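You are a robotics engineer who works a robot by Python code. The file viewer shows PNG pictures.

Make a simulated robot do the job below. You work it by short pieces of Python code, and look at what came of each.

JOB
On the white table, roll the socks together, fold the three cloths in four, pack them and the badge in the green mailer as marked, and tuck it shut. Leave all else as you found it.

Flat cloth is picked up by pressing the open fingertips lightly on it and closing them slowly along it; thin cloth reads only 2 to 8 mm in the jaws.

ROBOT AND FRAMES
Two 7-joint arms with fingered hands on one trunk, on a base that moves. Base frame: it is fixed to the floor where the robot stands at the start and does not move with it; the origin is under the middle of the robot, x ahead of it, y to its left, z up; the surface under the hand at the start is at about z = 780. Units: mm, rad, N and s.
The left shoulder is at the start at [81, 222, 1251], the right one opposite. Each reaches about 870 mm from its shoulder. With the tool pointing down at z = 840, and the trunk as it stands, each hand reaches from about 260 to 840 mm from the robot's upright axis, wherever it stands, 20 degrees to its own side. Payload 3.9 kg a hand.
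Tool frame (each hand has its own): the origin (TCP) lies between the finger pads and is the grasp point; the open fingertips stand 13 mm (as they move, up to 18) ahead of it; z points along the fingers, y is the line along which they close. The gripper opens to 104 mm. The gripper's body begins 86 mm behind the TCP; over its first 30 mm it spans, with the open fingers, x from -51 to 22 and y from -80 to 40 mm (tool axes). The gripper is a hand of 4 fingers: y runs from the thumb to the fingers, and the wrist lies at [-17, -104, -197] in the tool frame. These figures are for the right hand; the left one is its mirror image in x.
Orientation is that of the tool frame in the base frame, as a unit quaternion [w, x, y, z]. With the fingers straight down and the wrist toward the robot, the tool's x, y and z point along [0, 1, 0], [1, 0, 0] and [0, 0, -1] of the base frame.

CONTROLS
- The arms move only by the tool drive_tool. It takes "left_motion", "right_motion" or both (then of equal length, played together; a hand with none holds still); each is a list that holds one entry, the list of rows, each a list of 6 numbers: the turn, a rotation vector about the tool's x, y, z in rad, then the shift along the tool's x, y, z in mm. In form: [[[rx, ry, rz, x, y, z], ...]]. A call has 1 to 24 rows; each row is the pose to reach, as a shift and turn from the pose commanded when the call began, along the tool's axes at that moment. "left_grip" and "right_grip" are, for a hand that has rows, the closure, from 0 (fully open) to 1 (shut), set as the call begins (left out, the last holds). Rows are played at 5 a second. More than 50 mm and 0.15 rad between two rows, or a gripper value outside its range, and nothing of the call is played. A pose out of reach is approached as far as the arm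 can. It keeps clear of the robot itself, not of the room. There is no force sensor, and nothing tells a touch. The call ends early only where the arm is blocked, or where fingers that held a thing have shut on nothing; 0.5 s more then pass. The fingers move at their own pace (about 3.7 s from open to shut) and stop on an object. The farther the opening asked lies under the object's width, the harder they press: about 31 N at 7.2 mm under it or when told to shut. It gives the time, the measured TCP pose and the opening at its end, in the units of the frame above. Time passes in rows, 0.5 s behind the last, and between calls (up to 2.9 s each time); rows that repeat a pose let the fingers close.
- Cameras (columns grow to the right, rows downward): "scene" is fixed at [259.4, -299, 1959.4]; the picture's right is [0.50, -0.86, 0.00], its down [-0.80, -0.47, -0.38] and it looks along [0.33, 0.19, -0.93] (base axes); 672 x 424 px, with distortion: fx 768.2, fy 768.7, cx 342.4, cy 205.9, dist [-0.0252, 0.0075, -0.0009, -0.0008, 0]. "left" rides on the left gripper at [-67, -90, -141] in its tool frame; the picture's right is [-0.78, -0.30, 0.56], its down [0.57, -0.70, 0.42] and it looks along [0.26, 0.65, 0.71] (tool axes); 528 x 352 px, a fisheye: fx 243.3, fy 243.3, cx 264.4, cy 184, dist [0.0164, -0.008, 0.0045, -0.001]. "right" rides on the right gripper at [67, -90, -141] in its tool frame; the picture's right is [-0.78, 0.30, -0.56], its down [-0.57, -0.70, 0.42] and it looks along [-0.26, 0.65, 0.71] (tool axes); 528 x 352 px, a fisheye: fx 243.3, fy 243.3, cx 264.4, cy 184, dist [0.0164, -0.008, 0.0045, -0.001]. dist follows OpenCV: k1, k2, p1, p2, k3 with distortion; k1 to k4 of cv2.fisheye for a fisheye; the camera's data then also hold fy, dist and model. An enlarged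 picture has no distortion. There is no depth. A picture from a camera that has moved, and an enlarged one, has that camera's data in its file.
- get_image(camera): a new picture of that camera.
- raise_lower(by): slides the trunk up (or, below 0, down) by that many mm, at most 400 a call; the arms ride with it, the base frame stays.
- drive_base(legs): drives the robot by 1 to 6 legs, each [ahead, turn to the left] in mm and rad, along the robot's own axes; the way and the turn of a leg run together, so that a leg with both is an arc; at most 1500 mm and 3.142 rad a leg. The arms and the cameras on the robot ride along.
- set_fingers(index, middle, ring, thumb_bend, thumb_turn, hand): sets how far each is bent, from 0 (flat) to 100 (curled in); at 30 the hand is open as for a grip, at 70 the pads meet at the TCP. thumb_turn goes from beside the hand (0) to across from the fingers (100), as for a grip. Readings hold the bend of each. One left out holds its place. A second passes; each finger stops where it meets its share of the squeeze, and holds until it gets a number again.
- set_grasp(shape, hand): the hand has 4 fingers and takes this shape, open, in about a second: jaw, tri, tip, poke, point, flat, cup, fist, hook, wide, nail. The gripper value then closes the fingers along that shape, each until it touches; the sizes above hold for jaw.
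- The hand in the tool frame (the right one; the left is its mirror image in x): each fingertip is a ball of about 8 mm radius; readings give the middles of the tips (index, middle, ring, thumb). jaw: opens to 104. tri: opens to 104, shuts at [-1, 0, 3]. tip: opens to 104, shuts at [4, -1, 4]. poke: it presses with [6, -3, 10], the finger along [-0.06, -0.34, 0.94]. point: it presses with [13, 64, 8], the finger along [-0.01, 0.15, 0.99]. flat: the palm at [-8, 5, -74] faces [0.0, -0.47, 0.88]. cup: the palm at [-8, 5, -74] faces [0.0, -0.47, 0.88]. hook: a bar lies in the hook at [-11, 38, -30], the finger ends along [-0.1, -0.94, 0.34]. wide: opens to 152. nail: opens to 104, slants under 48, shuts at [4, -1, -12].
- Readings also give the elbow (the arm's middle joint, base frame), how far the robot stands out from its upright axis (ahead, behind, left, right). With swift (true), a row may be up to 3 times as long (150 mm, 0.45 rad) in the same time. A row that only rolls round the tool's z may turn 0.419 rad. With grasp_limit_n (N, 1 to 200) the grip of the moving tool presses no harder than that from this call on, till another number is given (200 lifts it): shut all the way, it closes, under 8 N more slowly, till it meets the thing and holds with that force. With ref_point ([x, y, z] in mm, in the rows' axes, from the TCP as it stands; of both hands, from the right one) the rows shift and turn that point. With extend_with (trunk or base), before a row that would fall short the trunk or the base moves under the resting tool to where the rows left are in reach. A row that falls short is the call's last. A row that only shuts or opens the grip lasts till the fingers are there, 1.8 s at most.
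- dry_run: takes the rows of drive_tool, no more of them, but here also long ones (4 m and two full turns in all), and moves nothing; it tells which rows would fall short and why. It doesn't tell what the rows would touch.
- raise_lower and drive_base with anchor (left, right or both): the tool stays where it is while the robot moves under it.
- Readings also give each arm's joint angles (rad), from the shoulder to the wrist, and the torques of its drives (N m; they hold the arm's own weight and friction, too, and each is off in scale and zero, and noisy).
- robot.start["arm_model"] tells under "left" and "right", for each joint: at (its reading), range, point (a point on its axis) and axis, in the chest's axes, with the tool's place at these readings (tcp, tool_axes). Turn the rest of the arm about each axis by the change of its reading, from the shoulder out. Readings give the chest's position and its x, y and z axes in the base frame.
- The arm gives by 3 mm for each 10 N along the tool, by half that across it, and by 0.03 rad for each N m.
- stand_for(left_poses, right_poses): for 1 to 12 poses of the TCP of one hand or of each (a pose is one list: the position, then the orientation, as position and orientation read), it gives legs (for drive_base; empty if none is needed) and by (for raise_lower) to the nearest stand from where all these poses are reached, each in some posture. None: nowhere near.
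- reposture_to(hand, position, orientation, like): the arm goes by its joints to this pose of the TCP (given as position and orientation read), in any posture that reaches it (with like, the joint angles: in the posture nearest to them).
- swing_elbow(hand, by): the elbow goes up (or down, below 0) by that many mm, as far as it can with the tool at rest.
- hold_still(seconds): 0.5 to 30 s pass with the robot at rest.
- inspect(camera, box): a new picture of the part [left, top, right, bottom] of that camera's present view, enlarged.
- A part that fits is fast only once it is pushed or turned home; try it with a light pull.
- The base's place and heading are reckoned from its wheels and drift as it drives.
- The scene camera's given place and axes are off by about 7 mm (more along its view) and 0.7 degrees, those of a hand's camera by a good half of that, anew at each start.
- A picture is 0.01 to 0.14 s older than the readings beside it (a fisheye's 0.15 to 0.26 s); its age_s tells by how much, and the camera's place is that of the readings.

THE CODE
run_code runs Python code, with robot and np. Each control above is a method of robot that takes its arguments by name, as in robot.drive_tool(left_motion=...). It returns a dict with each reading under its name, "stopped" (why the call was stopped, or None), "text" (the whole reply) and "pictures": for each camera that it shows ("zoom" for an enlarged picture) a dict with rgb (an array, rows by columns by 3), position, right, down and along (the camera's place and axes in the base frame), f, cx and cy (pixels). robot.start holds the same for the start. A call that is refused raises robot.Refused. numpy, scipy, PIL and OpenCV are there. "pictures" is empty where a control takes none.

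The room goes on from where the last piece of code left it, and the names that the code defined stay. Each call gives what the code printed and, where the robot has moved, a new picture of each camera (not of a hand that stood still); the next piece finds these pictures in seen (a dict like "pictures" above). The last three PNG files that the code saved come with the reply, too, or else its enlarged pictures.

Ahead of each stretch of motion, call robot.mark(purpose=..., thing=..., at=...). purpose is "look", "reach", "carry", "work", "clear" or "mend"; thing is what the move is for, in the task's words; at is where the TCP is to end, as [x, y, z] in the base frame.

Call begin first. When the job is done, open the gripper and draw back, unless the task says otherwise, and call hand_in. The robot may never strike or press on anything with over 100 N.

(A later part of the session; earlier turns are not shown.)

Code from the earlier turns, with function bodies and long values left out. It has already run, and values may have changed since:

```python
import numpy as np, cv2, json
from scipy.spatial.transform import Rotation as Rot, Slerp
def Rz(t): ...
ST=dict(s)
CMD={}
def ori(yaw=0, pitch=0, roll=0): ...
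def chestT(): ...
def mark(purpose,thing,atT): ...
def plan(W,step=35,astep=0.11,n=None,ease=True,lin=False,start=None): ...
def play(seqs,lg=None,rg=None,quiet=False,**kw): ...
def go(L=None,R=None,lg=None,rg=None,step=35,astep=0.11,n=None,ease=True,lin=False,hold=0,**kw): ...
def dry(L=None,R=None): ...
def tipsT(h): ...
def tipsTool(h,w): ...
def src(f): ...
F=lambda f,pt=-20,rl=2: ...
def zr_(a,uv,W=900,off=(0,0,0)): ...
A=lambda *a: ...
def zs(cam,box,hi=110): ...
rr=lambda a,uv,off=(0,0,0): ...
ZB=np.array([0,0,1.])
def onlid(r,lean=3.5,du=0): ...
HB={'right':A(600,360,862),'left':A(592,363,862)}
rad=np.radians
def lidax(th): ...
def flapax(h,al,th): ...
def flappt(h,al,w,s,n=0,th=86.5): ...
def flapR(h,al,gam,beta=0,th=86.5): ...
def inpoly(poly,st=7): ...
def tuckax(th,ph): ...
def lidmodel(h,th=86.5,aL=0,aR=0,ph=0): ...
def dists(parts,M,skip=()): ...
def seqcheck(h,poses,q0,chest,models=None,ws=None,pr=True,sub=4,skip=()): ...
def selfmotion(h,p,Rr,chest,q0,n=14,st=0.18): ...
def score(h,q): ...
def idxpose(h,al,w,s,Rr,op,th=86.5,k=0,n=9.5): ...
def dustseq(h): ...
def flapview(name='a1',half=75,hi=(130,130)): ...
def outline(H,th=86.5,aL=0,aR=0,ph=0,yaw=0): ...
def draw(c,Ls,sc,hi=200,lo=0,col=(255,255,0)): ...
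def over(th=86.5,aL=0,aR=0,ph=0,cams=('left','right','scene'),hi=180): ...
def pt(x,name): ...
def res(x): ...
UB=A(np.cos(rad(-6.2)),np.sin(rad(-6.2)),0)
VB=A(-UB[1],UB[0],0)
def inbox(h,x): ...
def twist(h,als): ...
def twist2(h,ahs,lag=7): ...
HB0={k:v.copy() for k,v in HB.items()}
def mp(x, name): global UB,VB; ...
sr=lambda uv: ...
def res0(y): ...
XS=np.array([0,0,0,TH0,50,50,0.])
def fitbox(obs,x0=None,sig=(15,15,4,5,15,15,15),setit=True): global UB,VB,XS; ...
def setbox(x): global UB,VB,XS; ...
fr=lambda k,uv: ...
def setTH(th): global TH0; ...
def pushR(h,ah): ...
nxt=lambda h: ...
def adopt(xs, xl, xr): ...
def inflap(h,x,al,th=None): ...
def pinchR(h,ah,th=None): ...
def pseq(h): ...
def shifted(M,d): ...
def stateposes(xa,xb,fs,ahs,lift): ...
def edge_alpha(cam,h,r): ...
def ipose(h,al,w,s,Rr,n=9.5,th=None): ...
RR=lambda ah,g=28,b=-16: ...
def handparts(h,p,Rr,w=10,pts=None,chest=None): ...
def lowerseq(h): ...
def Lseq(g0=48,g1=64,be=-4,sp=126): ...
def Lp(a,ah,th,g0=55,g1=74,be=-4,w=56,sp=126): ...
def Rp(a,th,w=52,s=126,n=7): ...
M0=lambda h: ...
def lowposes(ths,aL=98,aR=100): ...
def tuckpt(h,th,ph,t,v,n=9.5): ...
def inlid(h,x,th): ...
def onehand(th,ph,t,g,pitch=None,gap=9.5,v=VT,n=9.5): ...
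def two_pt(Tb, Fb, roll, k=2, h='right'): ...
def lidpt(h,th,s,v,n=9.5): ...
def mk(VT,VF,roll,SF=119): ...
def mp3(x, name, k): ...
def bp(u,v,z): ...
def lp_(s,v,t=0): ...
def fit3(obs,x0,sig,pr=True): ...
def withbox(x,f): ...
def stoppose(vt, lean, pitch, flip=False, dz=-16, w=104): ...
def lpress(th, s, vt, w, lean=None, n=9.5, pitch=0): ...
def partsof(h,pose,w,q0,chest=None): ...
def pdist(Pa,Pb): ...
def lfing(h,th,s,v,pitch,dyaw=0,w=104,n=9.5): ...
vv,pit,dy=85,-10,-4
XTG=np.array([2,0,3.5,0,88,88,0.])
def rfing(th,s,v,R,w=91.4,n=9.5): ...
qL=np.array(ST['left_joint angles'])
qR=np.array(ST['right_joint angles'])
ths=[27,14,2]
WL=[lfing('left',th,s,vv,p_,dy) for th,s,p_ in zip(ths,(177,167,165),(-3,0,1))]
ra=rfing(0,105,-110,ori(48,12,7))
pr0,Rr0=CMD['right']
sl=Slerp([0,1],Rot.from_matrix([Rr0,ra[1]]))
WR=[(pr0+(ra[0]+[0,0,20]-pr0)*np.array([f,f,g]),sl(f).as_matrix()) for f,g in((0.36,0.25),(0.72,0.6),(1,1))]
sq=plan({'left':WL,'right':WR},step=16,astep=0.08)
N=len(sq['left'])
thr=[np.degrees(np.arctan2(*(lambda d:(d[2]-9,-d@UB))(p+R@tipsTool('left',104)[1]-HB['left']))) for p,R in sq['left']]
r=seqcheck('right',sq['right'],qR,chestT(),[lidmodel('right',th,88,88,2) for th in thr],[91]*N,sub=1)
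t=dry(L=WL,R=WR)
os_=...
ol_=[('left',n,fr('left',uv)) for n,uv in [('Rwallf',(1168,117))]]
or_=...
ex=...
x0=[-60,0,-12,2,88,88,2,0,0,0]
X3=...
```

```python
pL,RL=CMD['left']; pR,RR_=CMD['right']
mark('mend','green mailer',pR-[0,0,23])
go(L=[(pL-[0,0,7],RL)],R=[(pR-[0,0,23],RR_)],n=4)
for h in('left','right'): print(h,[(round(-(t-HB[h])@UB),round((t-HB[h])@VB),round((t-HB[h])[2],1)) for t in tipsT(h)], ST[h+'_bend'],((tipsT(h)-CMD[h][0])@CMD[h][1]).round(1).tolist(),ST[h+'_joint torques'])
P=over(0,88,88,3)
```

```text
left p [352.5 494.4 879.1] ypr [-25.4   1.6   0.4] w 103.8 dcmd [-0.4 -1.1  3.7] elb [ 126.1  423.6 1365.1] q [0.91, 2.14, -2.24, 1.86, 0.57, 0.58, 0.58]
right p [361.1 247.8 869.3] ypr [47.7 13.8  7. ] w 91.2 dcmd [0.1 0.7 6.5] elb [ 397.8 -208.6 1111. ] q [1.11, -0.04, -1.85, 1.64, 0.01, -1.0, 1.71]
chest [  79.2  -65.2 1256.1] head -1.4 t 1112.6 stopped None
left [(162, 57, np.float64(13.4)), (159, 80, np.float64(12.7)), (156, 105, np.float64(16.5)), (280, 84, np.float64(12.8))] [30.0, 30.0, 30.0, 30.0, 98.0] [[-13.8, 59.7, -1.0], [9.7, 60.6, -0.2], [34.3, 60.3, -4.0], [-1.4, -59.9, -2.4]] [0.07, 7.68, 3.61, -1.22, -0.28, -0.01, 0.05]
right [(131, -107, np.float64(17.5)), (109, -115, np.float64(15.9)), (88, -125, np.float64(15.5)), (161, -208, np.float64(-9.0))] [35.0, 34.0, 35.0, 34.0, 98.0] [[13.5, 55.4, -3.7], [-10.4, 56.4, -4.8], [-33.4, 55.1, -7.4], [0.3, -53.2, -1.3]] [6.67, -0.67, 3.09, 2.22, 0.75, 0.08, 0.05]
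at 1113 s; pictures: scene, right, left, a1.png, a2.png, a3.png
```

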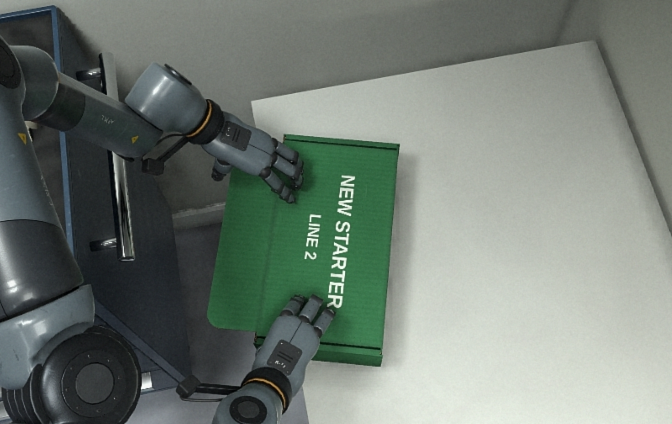

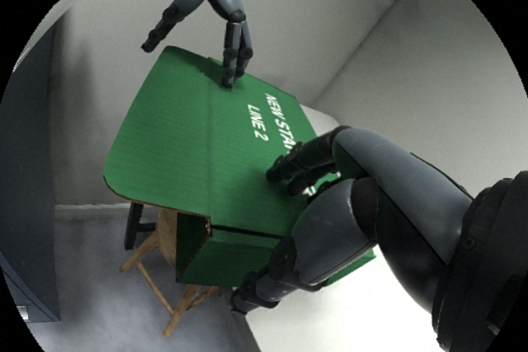

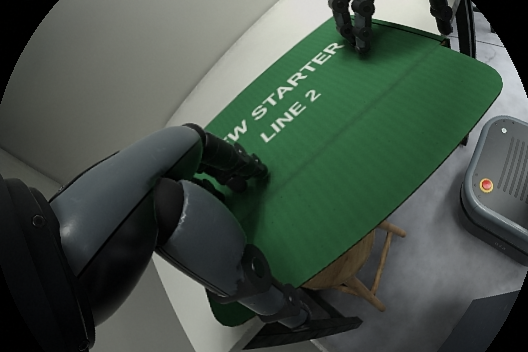

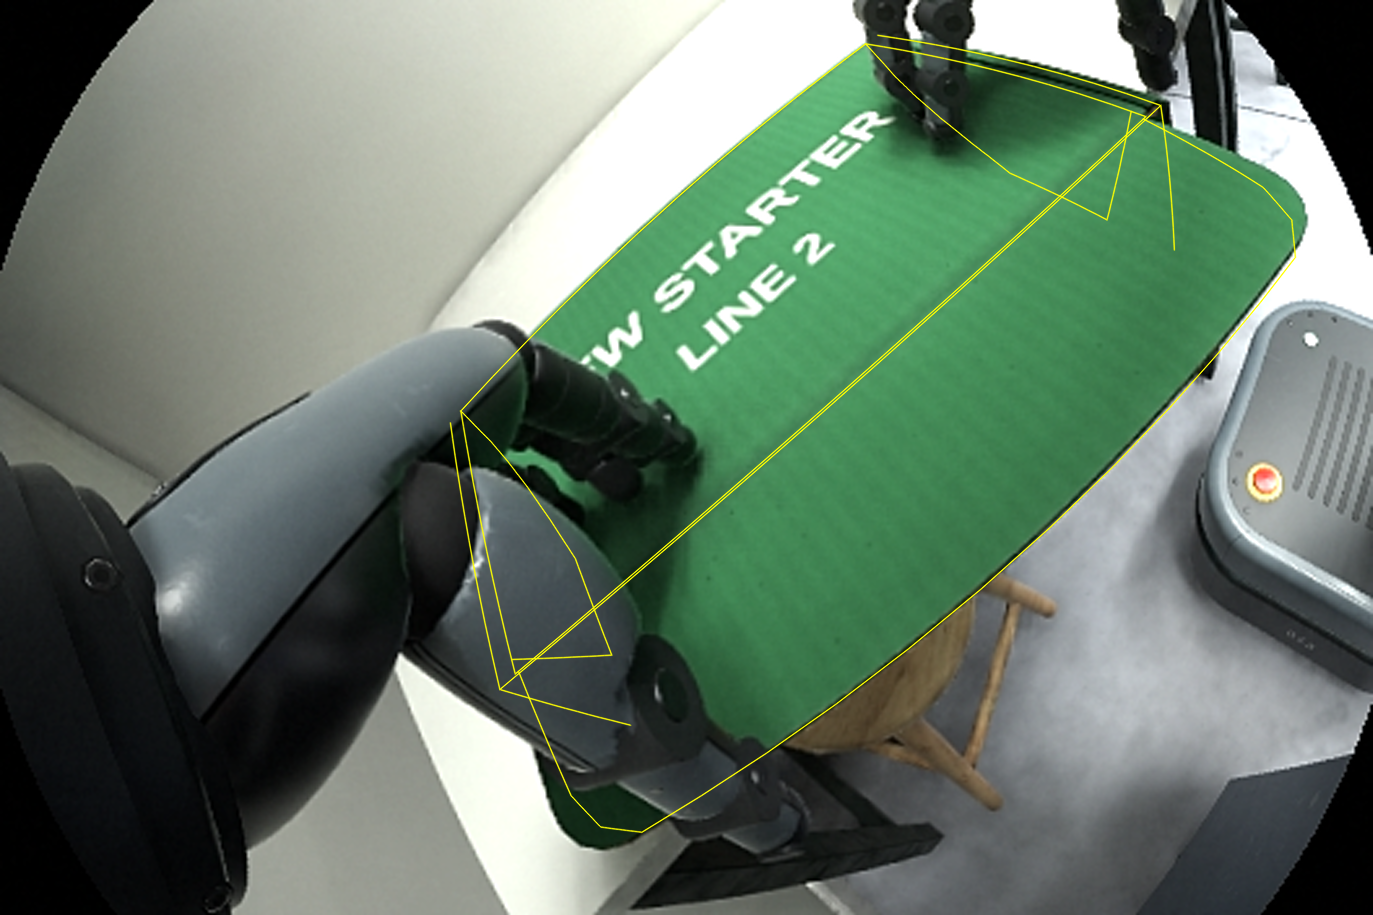

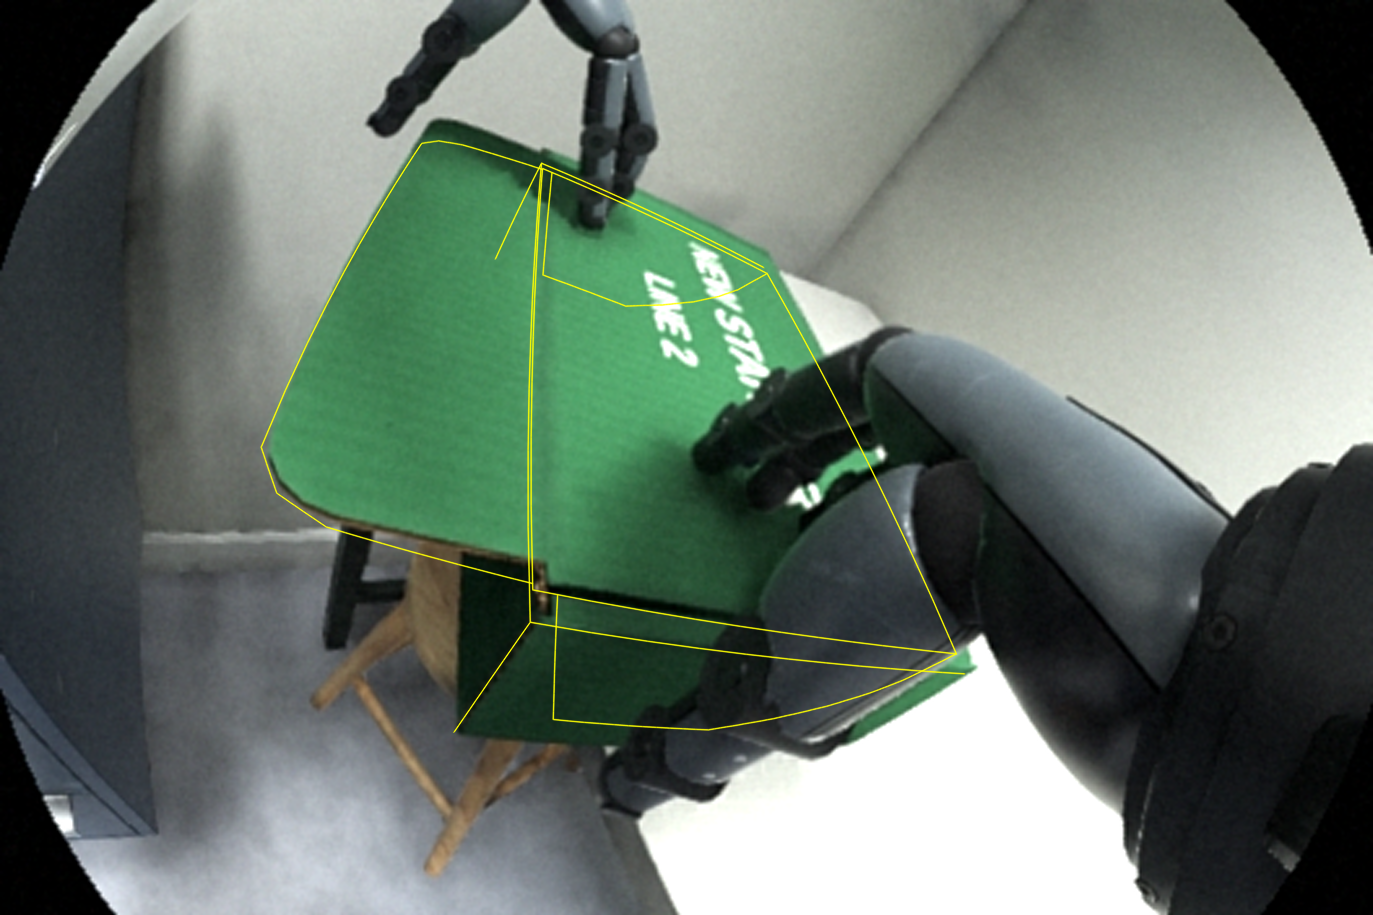

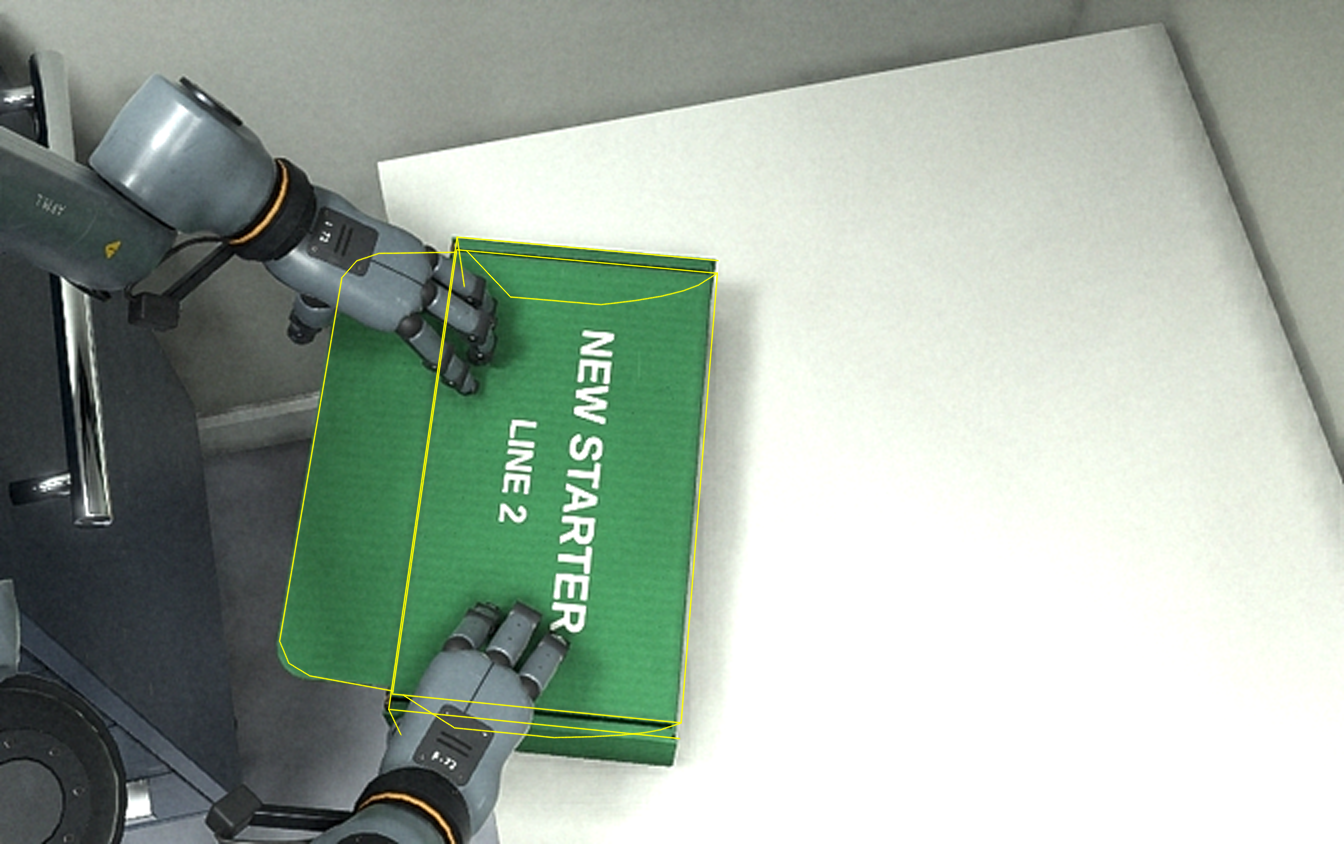

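```python
XC=XS.copy(); XTG=np.array([4,-2,3.8,0,88,88,3.])
def ride(h,pose,xa,xb,dz=0,k=1,w=100,f=1.0):
    Rr=Rz(rad(xb[2]-xa[2])); Ha=HB0[h]+[xa[0],xa[1],0]; Hb=HB0[h]+[xb[0],xb[1],0]
    tp=tipsTool(h,w)[k]; c=Hb+Rr@(pose[0]+pose[1]@tp-Ha)+[0,0,dz]; Rn=Rz(rad(f*(xb[2]-xa[2])))@pose[1]
    return c-Rn@tp,Rn
WL=[ride('left',CMD['left'],XC,XC+(XTG-XC)*f,1.5,1,104,0.55) for f in(0.04,0.35,0.68,1)]
WR=[ride('right',CMD['right'],XC,XC+(XTG-XC)*f,2.5,1,91) for f in(0.04,0.35,0.68,1)]
t=dry(L=WL,R=WR)
if 'every row' in t:
    mark('mend','green mailer',WR[-1][0])
    go(L=WL,R=WR,step=12)
    setbox(XTG); setTH(0); P=over(1,88,88,4)
```

```text
every row is in reach
left fingertips at the last pose, as now bent (base frame): [[598.0, -50.0, 875.0], [620.0, -42.0, 874.0], [641.0, -31.0, 878.0], [559.0, 63.0, 875.0]]
right fingertips at the last pose, as now bent (base frame): [[499.0, -186.0, 874.0], [507.0, -208.0, 872.0], [512.0, -231.0, 871.0], [401.0, -226.0, 850.0]]
left p [378.6 444.  878.8] ypr [-16.8   1.4   0. ] w 104.0 dcmd [-1.  -0.3  1.9] elb [ 113.1  417.6 1373. ] q [0.96, 2.2, -2.18, 2.13, 0.92, 0.29, 0.34]
right p [455.7 200.6 870.5] ypr [64.6 13.5  6.8] w 91.5 dcmd [-2.5  2.7  5.2] elb [ 434.5 -272.1 1162.9] q [1.25, 0.23, -1.84, 1.62, 0.13, -0.46, 1.49]
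chest [  79.7  -63.9 1256.3] head -1.4 t 1115.3 stopped None
at 1115 s; pictures: scene, right, left, a1.png, a2.png, a3.png
```

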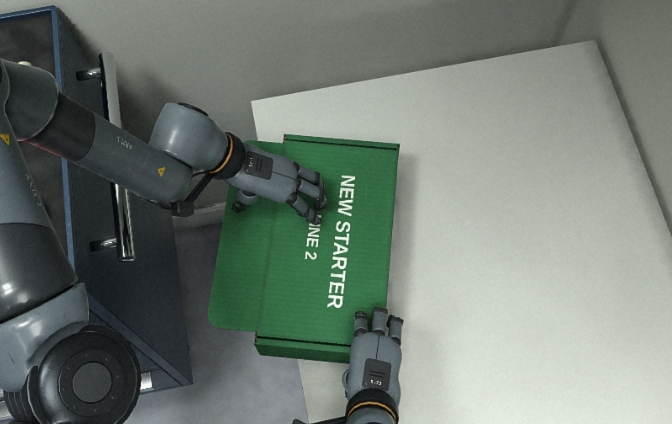

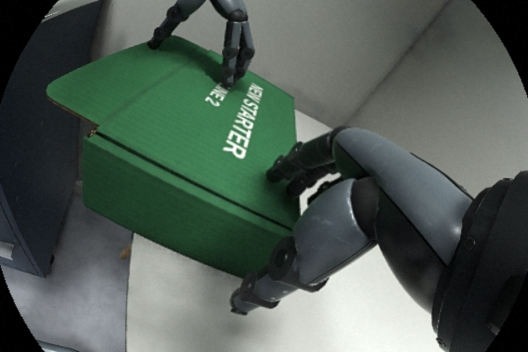

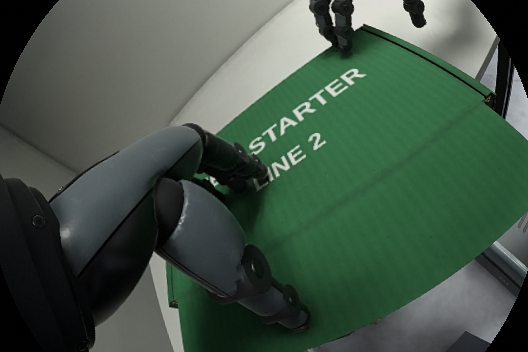

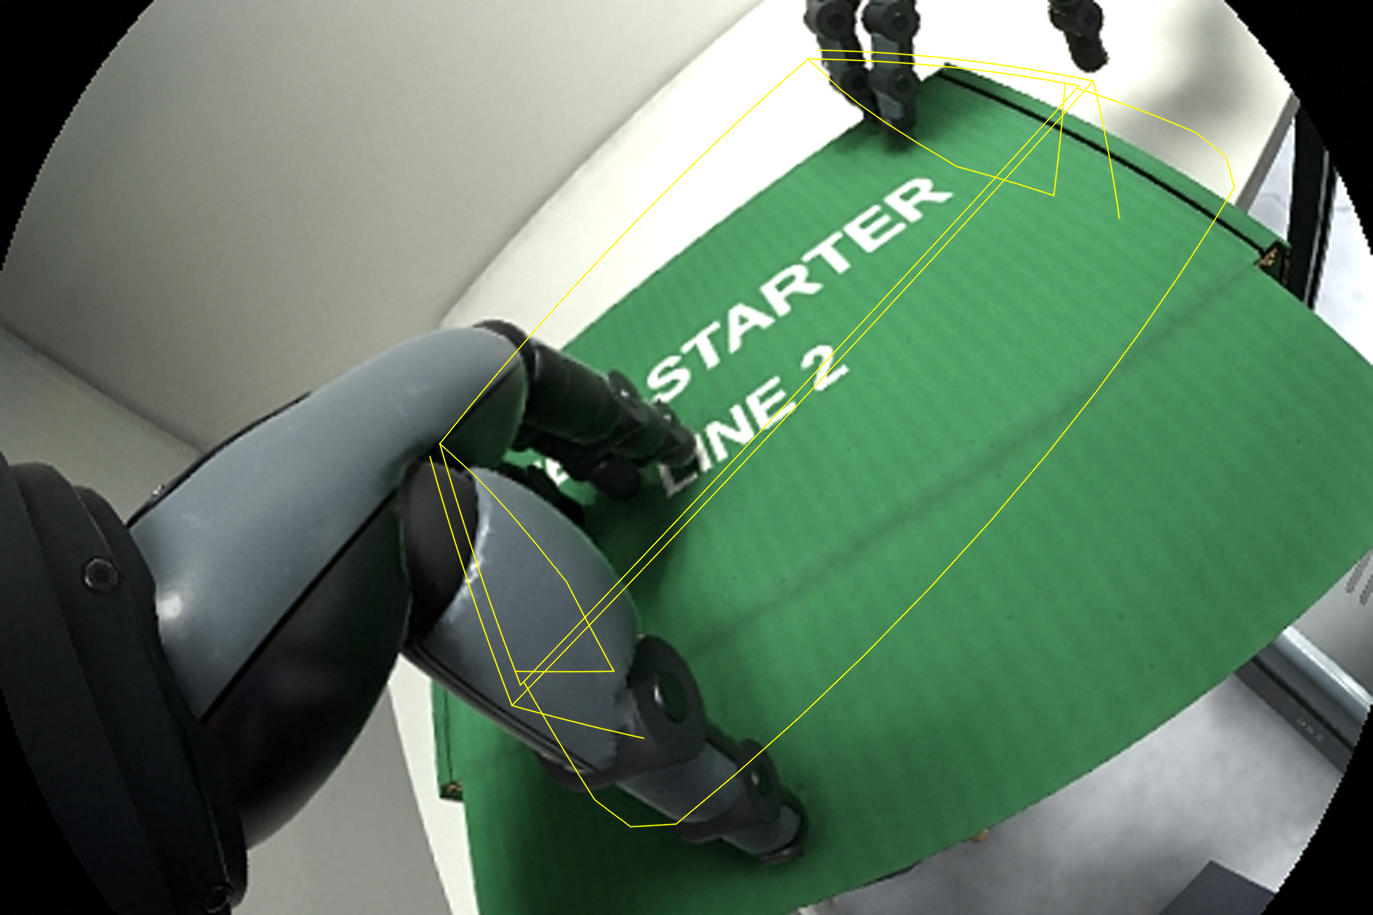

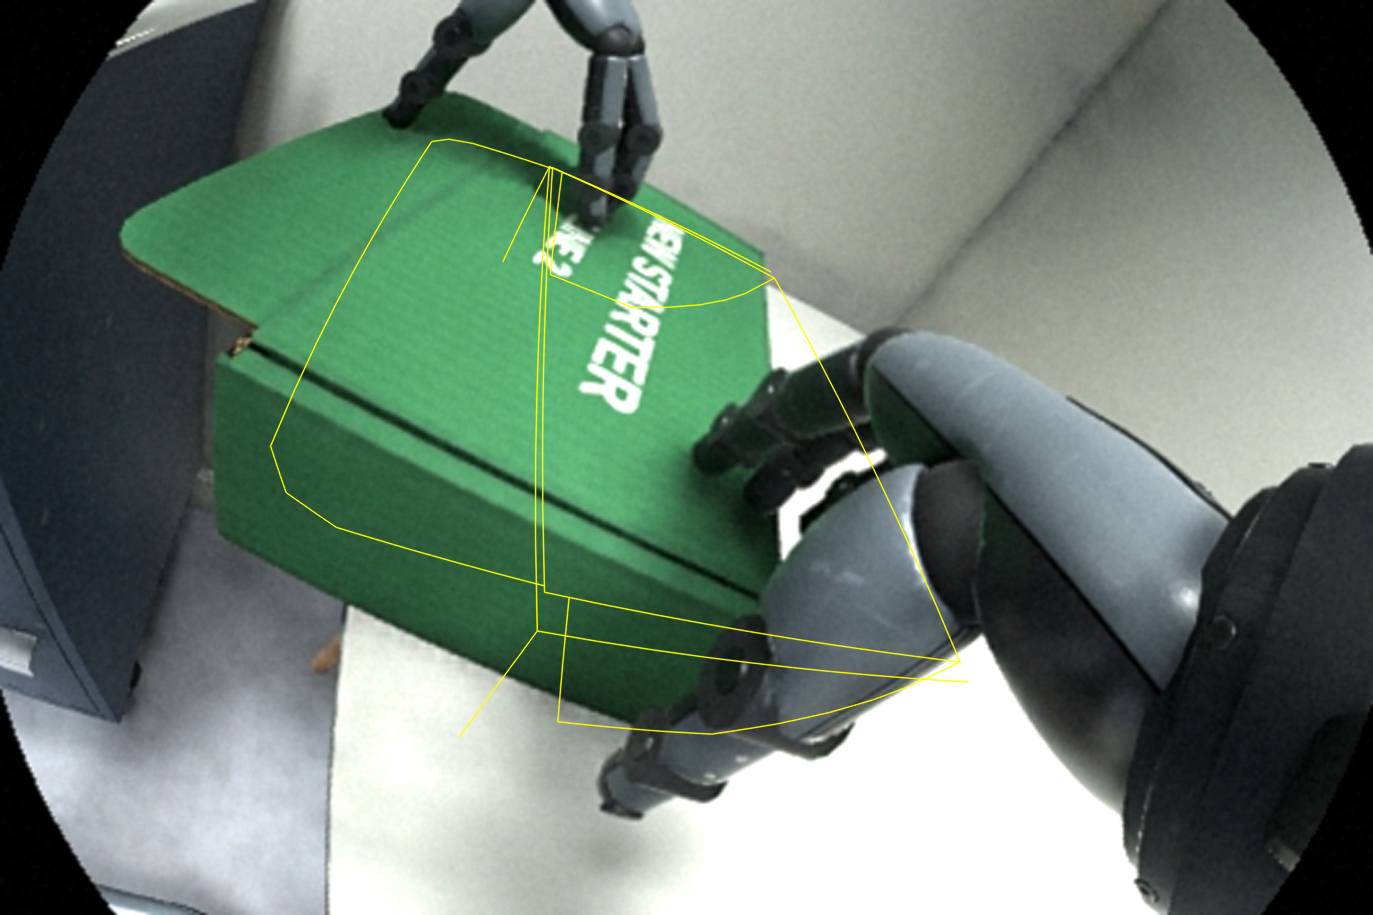

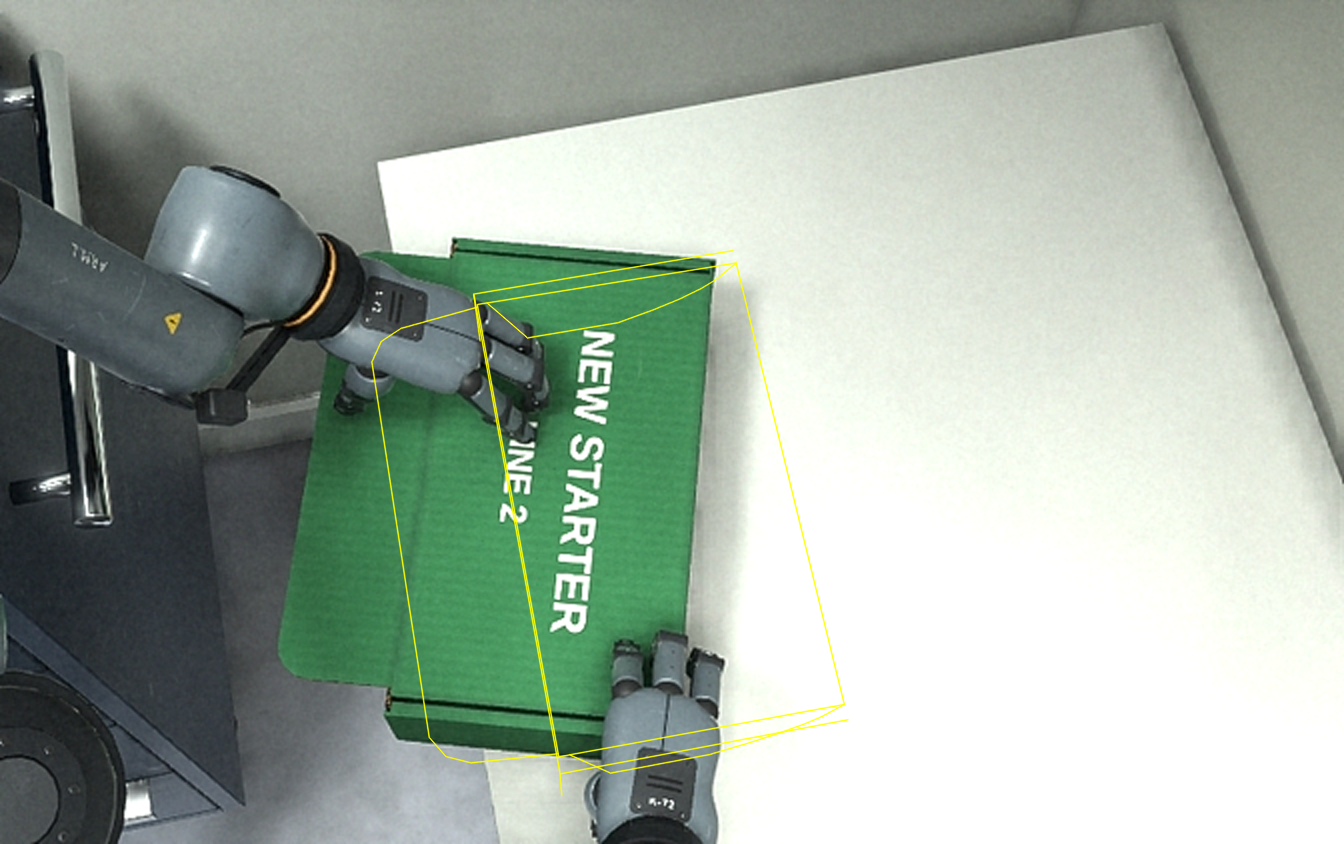

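```python
setbox(XC); setTH(2)
for h in('left','right'): print(h,[(round(-(t-HB[h])@UB),round((t-HB[h])@VB),round((t-HB[h])[2],1)) for t in tipsT(h)])
qL=np.array(ST['left_joint angles']); qR=np.array(ST['right_joint angles'])
def rring(u,v,z,dyaw,pitch=0,roll=0,w=91.5):
    yawb=np.degrees(np.arctan2(UB[1],UB[0])); R=ori(yawb+dyaw,pitch,roll)
    return HB['right']+u*UB+v*VB+z*ZB-R@tipsTool('right',w)[2],R
L1=lfing('left',2.5,140,68,1,0,n=13); L2=lfing('left',2.5,165,82,2,-3,n=13); L3=lfing('left',2.5,165,82,11,-3,n=13)
pR,RR_=CMD['right']
for dyw in(100,112):
    R1=(pR+[-12,0,28],RR_); R2=rring(-170,-112,52,dyw-7,4); R3=rring(-284,-102,34,dyw); R4=rring(-284,-102,-6,dyw)
    Re=withbox(XTG,lambda:rring(-273,-102,-6,dyw-8)); Le=withbox(XTG,lambda:lfing('left',2.5,154,82,11,-10,n=13))
    M=lidmodel('right',2.5,88,88,5); Me=withbox(XTG,lambda:lidmodel('right',2.5,88,88,5))
    print('--',dyw)
    rr=seqcheck('right',[R1,R2,R3,R4,Re],qR,chestT(),[M]*4+[Me],[91]*5)
    M=lidmodel('left',2.5,88,88,5); Me=withbox(XTG,lambda:lidmodel('left',2.5,88,88,5))
    rl=seqcheck('left',[CMD['left'],L1,L2,L3,Le],qL,chestT(),[M]*4+[Me],[104]*5)
    print([pdist(a[3],b[3]) for a,b in zip(rl,rr)])
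    dry(L=[CMD['left'],L1,L2,L3,Le],R=[R1,R2,R3,R4,Re])
```

```text
left [(119, 27, np.float64(13.1)), (119, 50, np.float64(12.2)), (120, 75, np.float64(15.8)), (240, 36, np.float64(12.1))]
right [(42, -120, np.float64(18.4)), (18, -123, np.float64(15.1)), (-5, -125, np.float64(16.4)), (41, -227, np.float64(-7.5))]
-- 100
0 [446. 198. 893.] [64. 12.  7.] err 0 mg 0.65 2 [1.34, 0.25, -1.84, 1.71, 0.21, -0.51, 1.5] {'lid': (28, 'middle'), 'dustR': (39, 'ring'), 'box': (31, 'ring')}
1 [303. 261. 911.] [74.  4. -0.] err 0 mg 0.29 2 [1.58, -0.12, -1.83, 1.75, 0.51, -0.77, 1.45] {'lid': (33, 'middle'), 'tuck': (33, 'middle')}
2 [204. 301. 896.] [81. -0.  0.] err 3 mg 0.03 2 [1.02, -0.37, -1.73, 1.56, 0.46, -1.08, 0.91] {'tuck': (29, 'ring')}
3 [204. 301. 856.] [81. -0.  0.] err 2 mg 0.03 2 [0.64, -0.37, -1.75, 1.45, 0.27, -1.08, 0.68] {'tuck': (11, 'ring2')}
4 [296. 209. 856.] [90. -0.  0.] err 0 mg 0.41 2 [0.76, 0.01, -1.59, 1.78, 0.49, -1.02, 0.39] {'tuck': (0, 'ring2')}
0 [380. 444. 877.] [-17.   1.   0.] err 0 mg 0.38 2 [0.96, 2.19, -2.18, 2.13, 0.93, 0.27, 0.34] {'lid': (-2, 'index'), 'tuck': (-4, 'thumbtip')}
1 [366. 469. 886.] [-19.   1.   0.] err 0 mg 0.37 2 [0.82, 2.19, -2.1, 2.04, 0.75, 0.41, 0.51] {'lid': (6, 'middle'), 'tuck': (5, 'thumbtip')}
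2 [347. 493. 886.] [-22.   2.   0.] err 0 mg 0.39 2 [0.77, 2.17, -2.11, 1.93, 0.68, 0.56, 0.52] {'lid': (5, 'middle'), 'tuck': (15, 'index'), 'box': (21, 'index')}
3 [347. 493. 877.] [-22.  11.   1.] err 0 mg 0.31 3 [0.82, 2.1, -2.25, 1.88, 0.9, 0.75, 0.3] {'lid': (5, 'middle'), 'tuck': (14, 'thumb2'), 'box': (21, 'index')}
4 [386. 439. 876.] [-13.  11.   2.] err 0 mg 0.3 3 [1.02, 2.19, -2.26, 2.18, 1.37, 0.43, -0.08] {'lid': (5, 'middle'), 'tuck': (4, 'thumb2'), 'box': (27, 'index')}
[(153, 'index2', 'index'), (120, 'cam', 'index2'), (108, 'upper', 'wrist'), (122, 'cam', 'palm'), (137, 'cam', 'index2')]
right hand would fall short: row 3, 4, 5 (row 3: the arm would meet the robot's body; short by 60.0 mm and 0.087 rad; another posture of the arm reaches the last pose; with extend_with the robot looks for a place from which the rows are in reach)
left fingertips at the last pose, as now bent (base frame): [[602.0, -56.0, 884.0], [623.0, -46.0, 884.0], [643.0, -33.0, 889.0], [556.0, 54.0, 864.0]]
right fingertips at the last pose, as now bent (base frame): [[386.0, -39.0, 852.0], [401.0, -56.0, 852.0], [416.0, -74.0, 855.0], [312.0, -119.0, 853.0]]
-- 112
0 [446. 198. 893.] [64. 12.  7.] err 0 mg 0.65 2 [1.34, 0.25, -1.84, 1.71, 0.21, -0.51, 1.5] {'lid': (28, 'middle'), 'dustR': (39, 'ring'), 'box': (31, 'ring')}
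1 [313. 252. 911.] [86.  4.  0.] err 0 mg 0.34 2 [1.7, -0.06, -1.89, 1.74, 0.54, -0.51, 1.35] {'lid': (33, 'middle'), 'tuck': (32, 'middle')}
2 [215. 294. 896.] [93. -0.  0.] err 0 mg 0.04 2 [1.82, -0.36, -1.84, 1.6, 0.74, -0.52, 1.29] {'tuck': (29, 'ring')}
3 [215. 294. 856.] [93. -0.  0.] err 0 mg 0.03 2 [1.44, -0.37, -1.87, 1.51, 0.67, -0.66, 1.02] {'tuck': (11, 'ring2')}
4 [307. 204. 856.] [102.  -0.   0.] err 0 mg 0.4 2 [1.55, -0.0, -1.94, 1.76, 0.73, -0.4, 0.83] {'tuck': (0, 'ring2')}
0 [380. 444. 877.] [-17.   1.   0.] err 0 mg 0.38 2 [0.96, 2.19, -2.18, 2.13, 0.93, 0.27, 0.34] {'lid': (-2, 'index'), 'tuck': (-4, 'thumbtip')}
1 [366. 469. 886.] [-19.   1.   0.] err 0 mg 0.37 2 [0.82, 2.19, -2.1, 2.04, 0.75, 0.41, 0.51] {'lid': (6, 'middle'), 'tuck': (5, 'thumbtip')}
2 [347. 493. 886.] [-22.   2.   0.] err 0 mg 0.39 2 [0.77, 2.17, -2.11, 1.93, 0.68, 0.56, 0.52] {'lid': (5, 'middle'), 'tuck': (15, 'index'), 'box': (21, 'index')}
3 [347. 493. 877.] [-22.  11.   1.] err 0 mg 0.31 3 [0.82, 2.1, -2.25, 1.88, 0.9, 0.75, 0.3] {'lid': (5, 'middle'), 'tuck': (14, 'thumb2'), 'box': (21, 'index')}
4 [386. 439. 876.] [-13.  11.   2.] err 0 mg 0.3 3 [1.02, 2.19, -2.26, 2.18, 1.37, 0.43, -0.08] {'lid': (5, 'middle'), 'tuck': (4, 'thumb2'), 'box': (27, 'index')}
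[(153, 'index2', 'index'), (127, 'cam', 'index2'), (117, 'cam', 'palm'), (128, 'cam', 'palm'), (145, 'cam', 'index2')]
right hand would fall short: row 3, 4 (row 3: the arm would meet the robot's body; short by 24.0 mm and 0.035 rad; another posture of the arm reaches the last pose; with extend_with the robot looks for a place from which the rows are in reach)
left fingertips at the last pose, as now bent (base frame): [[602.0, -56.0, 884.0], [623.0, -46.0, 884.0], [643.0, -33.0, 889.0], [556.0, 54.0, 864.0]]
right fingertips at the last pose, as now bent (base frame): [[380.0, -46.0, 852.0], [398.0, -60.0, 852.0], [416.0, -73.0, 855.0], [324.0, -139.0, 853.0]]
at 1115 s; pictures: scene
```

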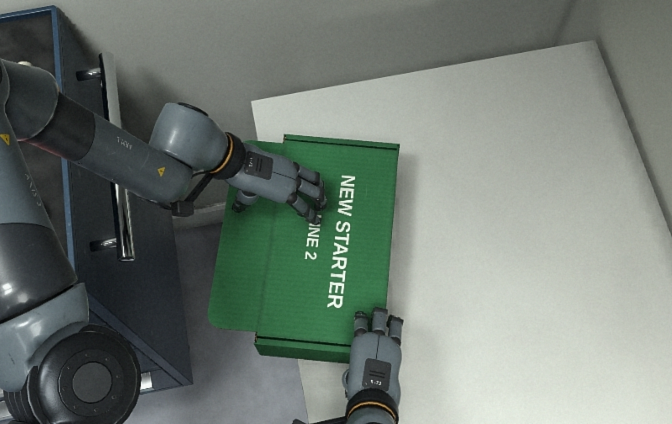

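```python
for dyw,ro,vv_ in((112,12,-112),(120,14,-112),(104,16,-112)):
    R1=(pR+[-12,0,28],RR_); R2=rring(-170,-118,50,(dyw+83)/2,5,9); R3=rring(-288,vv_,32,dyw,0,ro); R4=rring(-288,vv_,-6,dyw,0,ro)
    Re=withbox(XTG,lambda:rring(-277,vv_,-6,dyw-14,0,ro))
    M=lidmodel('right',2.5,88,88,5); Me=withbox(XTG,lambda:lidmodel('right',2.5,88,88,5))
    print('--',dyw,ro)
    rr=seqcheck('right',[R1,R2,R3,R4,Re],qR,chestT(),[M]*4+[Me],[91]*5)
    dry(R=[R1,R2,R3,R4,Re])
```

```text
-- 112 12
0 [446. 198. 893.] [64. 12.  7.] err 0 mg 0.65 2 [1.34, 0.25, -1.84, 1.71, 0.21, -0.51, 1.5] {'lid': (28, 'middle'), 'dustR': (39, 'ring'), 'box': (31, 'ring')}
1 [305. 251. 913.] [79.  5.  9.] err 0 mg 0.38 2 [1.59, -0.02, -1.86, 1.76, 0.52, -0.51, 1.44] {'lid': (34, 'middle'), 'tuck': (34, 'middle')}
2 [208. 286. 901.] [93. -0. 12.] err 0 mg 0.1 2 [1.84, -0.3, -1.86, 1.61, 0.88, -0.31, 1.28] {'tuck': (31, 'ring')}
3 [208. 286. 863.] [93. -0. 12.] err 0 mg 0.04 2 [1.72, -0.36, -1.94, 1.52, 0.81, -0.29, 1.28] {'tuck': (12, 'ring2')}
4 [298. 196. 863.] [96. -0. 12.] err 0 mg 0.38 2 [1.72, -0.02, -2.04, 1.73, 0.71, -0.14, 1.2] {'tuck': (1, 'ring2')}
right hand would fall short: row 4 (row 4: the arm would meet the robot's body; short by 38.0 mm and 0.0 rad; another posture of the arm reaches the last pose; with extend_with the robot looks for a place from which the rows are in reach)
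right fingertips at the last pose, as now bent (base frame): [[372.0, -45.0, 861.0], [389.0, -61.0, 857.0], [406.0, -77.0, 855.0], [307.0, -132.0, 859.0]]
-- 120 14
0 [446. 198. 893.] [64. 12.  7.] err 0 mg 0.65 2 [1.34, 0.25, -1.84, 1.71, 0.21, -0.51, 1.5] {'lid': (28, 'middle'), 'dustR': (39, 'ring'), 'box': (31, 'ring')}
1 [308. 248. 913.] [83.  5.  9.] err 0 mg 0.39 2 [1.64, -0.01, -1.88, 1.75, 0.55, -0.42, 1.41] {'lid': (34, 'middle'), 'tuck': (34, 'middle')}
2 [217. 283. 902.] [101.  -0.  14.] err 0 mg 0.04 2 [2.1, -0.36, -1.95, 1.54, 1.0, 0.04, 1.29] {'tuck': (30, 'ring')}
3 [217. 283. 864.] [101.  -0.  14.] err 0 mg 0.03 2 [1.81, -0.37, -1.9, 1.49, 1.36, -0.18, 0.72] {'tuck': (12, 'ring2')}
4 [306. 193. 864.] [104.  -0.  14.] err 0 mg 0.37 2 [1.72, -0.03, -1.91, 1.7, 1.73, -0.23, 0.13] {'tuck': (1, 'ring2')}
right hand would fall short: row 4 (row 4: the arm would meet the robot's body; short by 36.0 mm and 0.0 rad; another posture of the arm reaches the last pose; with extend_with the robot looks for a place from which the rows are in reach)
right fingertips at the last pose, as now bent (base frame): [[369.0, -50.0, 863.0], [387.0, -63.0, 857.0], [406.0, -76.0, 855.0], [316.0, -146.0, 860.0]]
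-- 104 16
0 [446. 198. 893.] [64. 12.  7.] err 0 mg 0.65 2 [1.34, 0.25, -1.84, 1.71, 0.21, -0.51, 1.5] {'lid': (28, 'middle'), 'dustR': (39, 'ring'), 'box': (31, 'ring')}
1 [302. 254. 913.] [75.  5.  9.] err 0 mg 0.37 2 [1.54, -0.03, -1.84, 1.77, 0.49, -0.61, 1.48] {'lid': (34, 'middle'), 'tuck': (34, 'middle')}
2 [202. 290. 903.] [85. -0. 16.] err 0 mg 0.12 2 [1.66, -0.28, -1.83, 1.63, 0.8, -0.45, 1.35] {'tuck': (31, 'ring')}
3 [202. 290. 865.] [85. -0. 16.] err 0 mg 0.07 2 [1.56, -0.33, -1.91, 1.54, 0.73, -0.42, 1.35] {'tuck': (10, 'ring2')}
4 [291. 201. 865.] [88. -0. 16.] err 0 mg 0.42 2 [1.6, 0.02, -1.99, 1.76, 0.68, -0.25, 1.28] {'tuck': (0, 'ring2')}
right hand would fall short: row 4 (row 4: the arm would meet the robot's body; short by 36.0 mm and 0.0 rad; another posture of the arm reaches the last pose; with extend_with the robot looks for a place from which the rows are in reach)
right fingertips at the last pose, as now bent (base frame): [[377.0, -42.0, 864.0], [391.0, -59.0, 858.0], [406.0, -77.0, 855.0], [301.0, -119.0, 862.0]]
at 1115 s; pictures: scene
```

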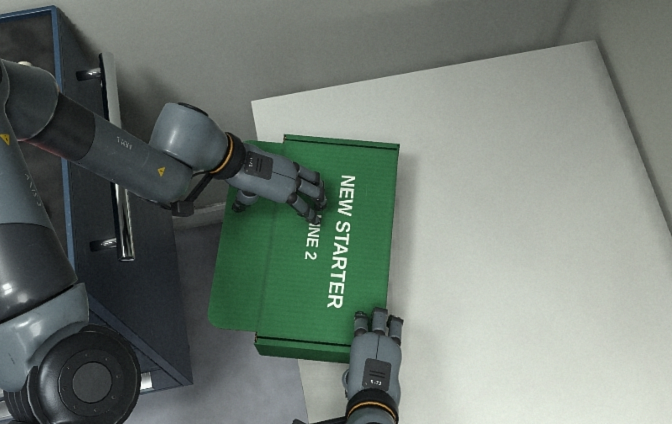

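```python
for dyw,pt,ro,vv_,th in((100,20,10,-112,5),(100,28,8,-112,5),(108,22,8,-112,5)):
    zt=263*np.sin(rad(th))-78*np.sin(rad(5))+3
    R1=(pR+[-12,0,28],RR_); R2=rring(-170,-122,62,(dyw+83)/2,(pt+12)/2,8); R3=rring(-287,vv_,zt+26,dyw,pt,ro); R4=rring(-287,vv_,zt-12,dyw,pt,ro)
    Re=withbox(XTG,lambda:rring(-274,vv_,zt-12,dyw-20,pt-6,ro))
    M=lidmodel('right',th,88,88,5); Me=withbox(XTG,lambda:lidmodel('right',th,88,88,5))
    print('--',dyw,pt,ro)
    rr=seqcheck('right',[R1,R2,R3,R4,Re],qR,chestT(),[M]*4+[Me],[91]*5)
    dry(R=[R1,R2,R3,R4,Re])
```

```text
-- 100 20 10
0 [446. 198. 893.] [64. 12.  7.] err 0 mg 0.65 2 [1.34, 0.25, -1.84, 1.71, 0.21, -0.51, 1.5] {'lid': (27, 'middle'), 'dustR': (39, 'ring'), 'box': (31, 'ring')}
1 [300. 253. 914.] [73. 16.  8.] err 0 mg 0.44 2 [1.27, 0.04, -1.84, 1.8, 0.08, -0.69, 1.53] {'lid': (38, 'middle'), 'tuck': (37, 'middle')}
2 [199. 294. 895.] [81. 20. 10.] err 0 mg 0.23 2 [1.13, -0.17, -1.91, 1.65, -0.07, -0.62, 1.54] {'tuck': (31, 'ring')}
3 [199. 294. 857.] [81. 20. 10.] err 0 mg 0.21 2 [1.03, -0.19, -1.97, 1.53, -0.17, -0.55, 1.56] {'tuck': (11, 'ring2')}
4 [285. 207. 862.] [78. 14. 10.] err 0 mg 0.53 2 [1.2, 0.13, -1.95, 1.81, -0.05, -0.54, 1.56] {'tuck': (0, 'ring2')}
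every row is in reach
right fingertips at the last pose, as now bent (base frame): [[384.0, -40.0, 873.0], [396.0, -59.0, 869.0], [407.0, -79.0, 868.0], [299.0, -101.0, 845.0]]
-- 100 28 8
0 [446. 198. 893.] [64. 12.  7.] err 0 mg 0.65 2 [1.34, 0.25, -1.84, 1.71, 0.21, -0.51, 1.5] {'lid': (27, 'middle'), 'dustR': (39, 'ring'), 'box': (31, 'ring')}
1 [300. 254. 910.] [73. 20.  8.] err 0 mg 0.46 2 [1.17, 0.06, -1.84, 1.78, -0.07, -0.66, 1.54] {'lid': (38, 'middle'), 'tuck': (37, 'middle')}
2 [199. 297. 887.] [81. 28.  8.] err 0 mg 0.27 2 [0.92, -0.13, -1.93, 1.58, -0.4, -0.57, 1.57] {'tuck': (31, 'ring')}
3 [199. 297. 849.] [81. 28.  8.] err 0 mg 0.27 2 [0.81, -0.13, -1.95, 1.45, -0.53, -0.48, 1.62] {'tuck': (11, 'ring2')}
4 [285. 209. 854.] [78. 22.  8.] err 0 mg 0.58 2 [1.01, 0.18, -1.93, 1.74, -0.37, -0.5, 1.61] {'tuck': (0, 'ring2')}
every row is in reach
right fingertips at the last pose, as now bent (base frame): [[384.0, -40.0, 871.0], [396.0, -59.0, 868.0], [408.0, -79.0, 868.0], [303.0, -98.0, 830.0]]
-- 108 22 8
0 [446. 198. 893.] [64. 12.  7.] err 0 mg 0.65 2 [1.34, 0.25, -1.84, 1.71, 0.21, -0.51, 1.5] {'lid': (27, 'middle'), 'dustR': (39, 'ring'), 'box': (31, 'ring')}
1 [302. 250. 913.] [77. 17.  8.] err 0 mg 0.47 2 [1.27, 0.07, -1.84, 1.79, 0.06, -0.59, 1.49] {'lid': (38, 'middle'), 'tuck': (37, 'middle')}
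2 [205. 290. 892.] [89. 22.  8.] err 0 mg 0.27 2 [1.13, -0.13, -1.91, 1.63, -0.1, -0.46, 1.45] {'tuck': (31, 'ring')}
3 [205. 290. 854.] [89. 22.  8.] err 0 mg 0.26 2 [1.01, -0.15, -1.95, 1.51, -0.19, -0.4, 1.44] {'tuck': (11, 'ring2')}
4 [291. 202. 859.] [86. 16.  8.] err 0 mg 0.57 2 [1.2, 0.16, -1.95, 1.77, -0.08, -0.39, 1.47] {'tuck': (0, 'ring2')}
every row is in reach
right fingertips at the last pose, as now bent (base frame): [[379.0, -43.0, 871.0], [394.0, -61.0, 868.0], [408.0, -79.0, 868.0], [304.0, -115.0, 840.0]]
at 1115 s; pictures: scene
```

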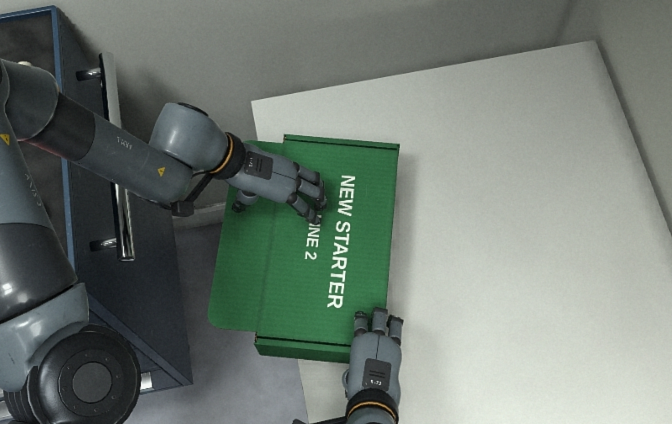

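```python
th=5; zt=263*np.sin(rad(th))-78*np.sin(rad(5))+3; dyw,pt,ro,vv_=104,22,8,-112
R1=(pR+[-12,0,28],RR_); R2=rring(-170,-122,62,(dyw+83)/2,(pt+12)/2,8); R3=rring(-287,vv_,zt+26,dyw,pt,ro); R4=rring(-287,vv_,zt-12,dyw,pt,ro)
WL=[lfing('left',4,122,52,-3,1,n=13),lfing('left',5,145,68,-4,-1,n=13),lfing('left',5,166,82,-2,-3,n=13),lfing('left',5,166,82,11,-3,n=13)]
rl=seqcheck('left',WL,qL,chestT(),[lidmodel('left',5,88,88,5)]*4,[104]*4)
t=dry(L=WL,R=[R1,R2,R3,R4])
if 'every row' in t:
    mark('mend','green mailer',R4[0])
    go(L=WL,R=[R1,R2,R3,R4],step=30,astep=0.08)
    P=over(5,88,88,5)
```

```text
0 [378. 446. 893.] [-18.  -3.   0.] err 0 mg 0.35 2 [0.78, 2.22, -1.99, 2.13, 0.69, 0.26, 0.61] {'lid': (4, 'middle'), 'tuck': (5, 'thumbtip')}
1 [362. 471. 898.] [-20.  -4.  -0.] err 0 mg 0.34 2 [0.65, 2.22, -1.92, 2.05, 0.56, 0.37, 0.72] {'lid': (5, 'middle'), 'tuck': (11, 'thumbtip')}
2 [347. 493. 898.] [-22.  -2.  -0.] err 0 mg 0.36 2 [0.65, 2.21, -1.97, 1.96, 0.58, 0.51, 0.66] {'lid': (6, 'middle'), 'tuck': (14, 'index'), 'box': (27, 'index')}
3 [347. 493. 884.] [-22.  11.   1.] err 0 mg 0.38 3 [0.76, 2.12, -2.18, 1.9, 0.89, 0.75, 0.32] {'lid': (6, 'middle'), 'tuck': (13, 'thumb2'), 'box': (27, 'index')}
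every row is in reach
left fingertips at the last pose, as now bent (base frame): [[608.0, 6.0, 892.0], [630.0, 12.0, 892.0], [652.0, 22.0, 896.0], [579.0, 122.0, 871.0]]
right fingertips at the last pose, as now bent (base frame): [[387.0, 82.0, 872.0], [401.0, 65.0, 869.0], [415.0, 46.0, 869.0], [314.0, 13.0, 830.0]]
left p [347.4 492.6 884.6] ypr [-21.9  11.2   0.6] w 104.0 dcmd [-0.  -0.4  0.6] elb [ 131.2  423.4 1369. ] q [0.74, 2.12, -2.17, 1.91, 0.89, 0.76, 0.31]
right p [202.7 294.  853.1] ypr [85.1 22.4  8.1] w 91.4 dcmd [ 0.8  1.8 -0.7] elb [ 325.4 -210.1 1035.1] q [0.74, -0.12, -1.86, 1.54, -0.1, -0.51, 1.09]
chest [  80.8  -63.3 1256.4] head -1.4 t 1118.6 stopped None
at 1119 s; pictures: scene, right, left, a1.png, a2.png, a3.png
```

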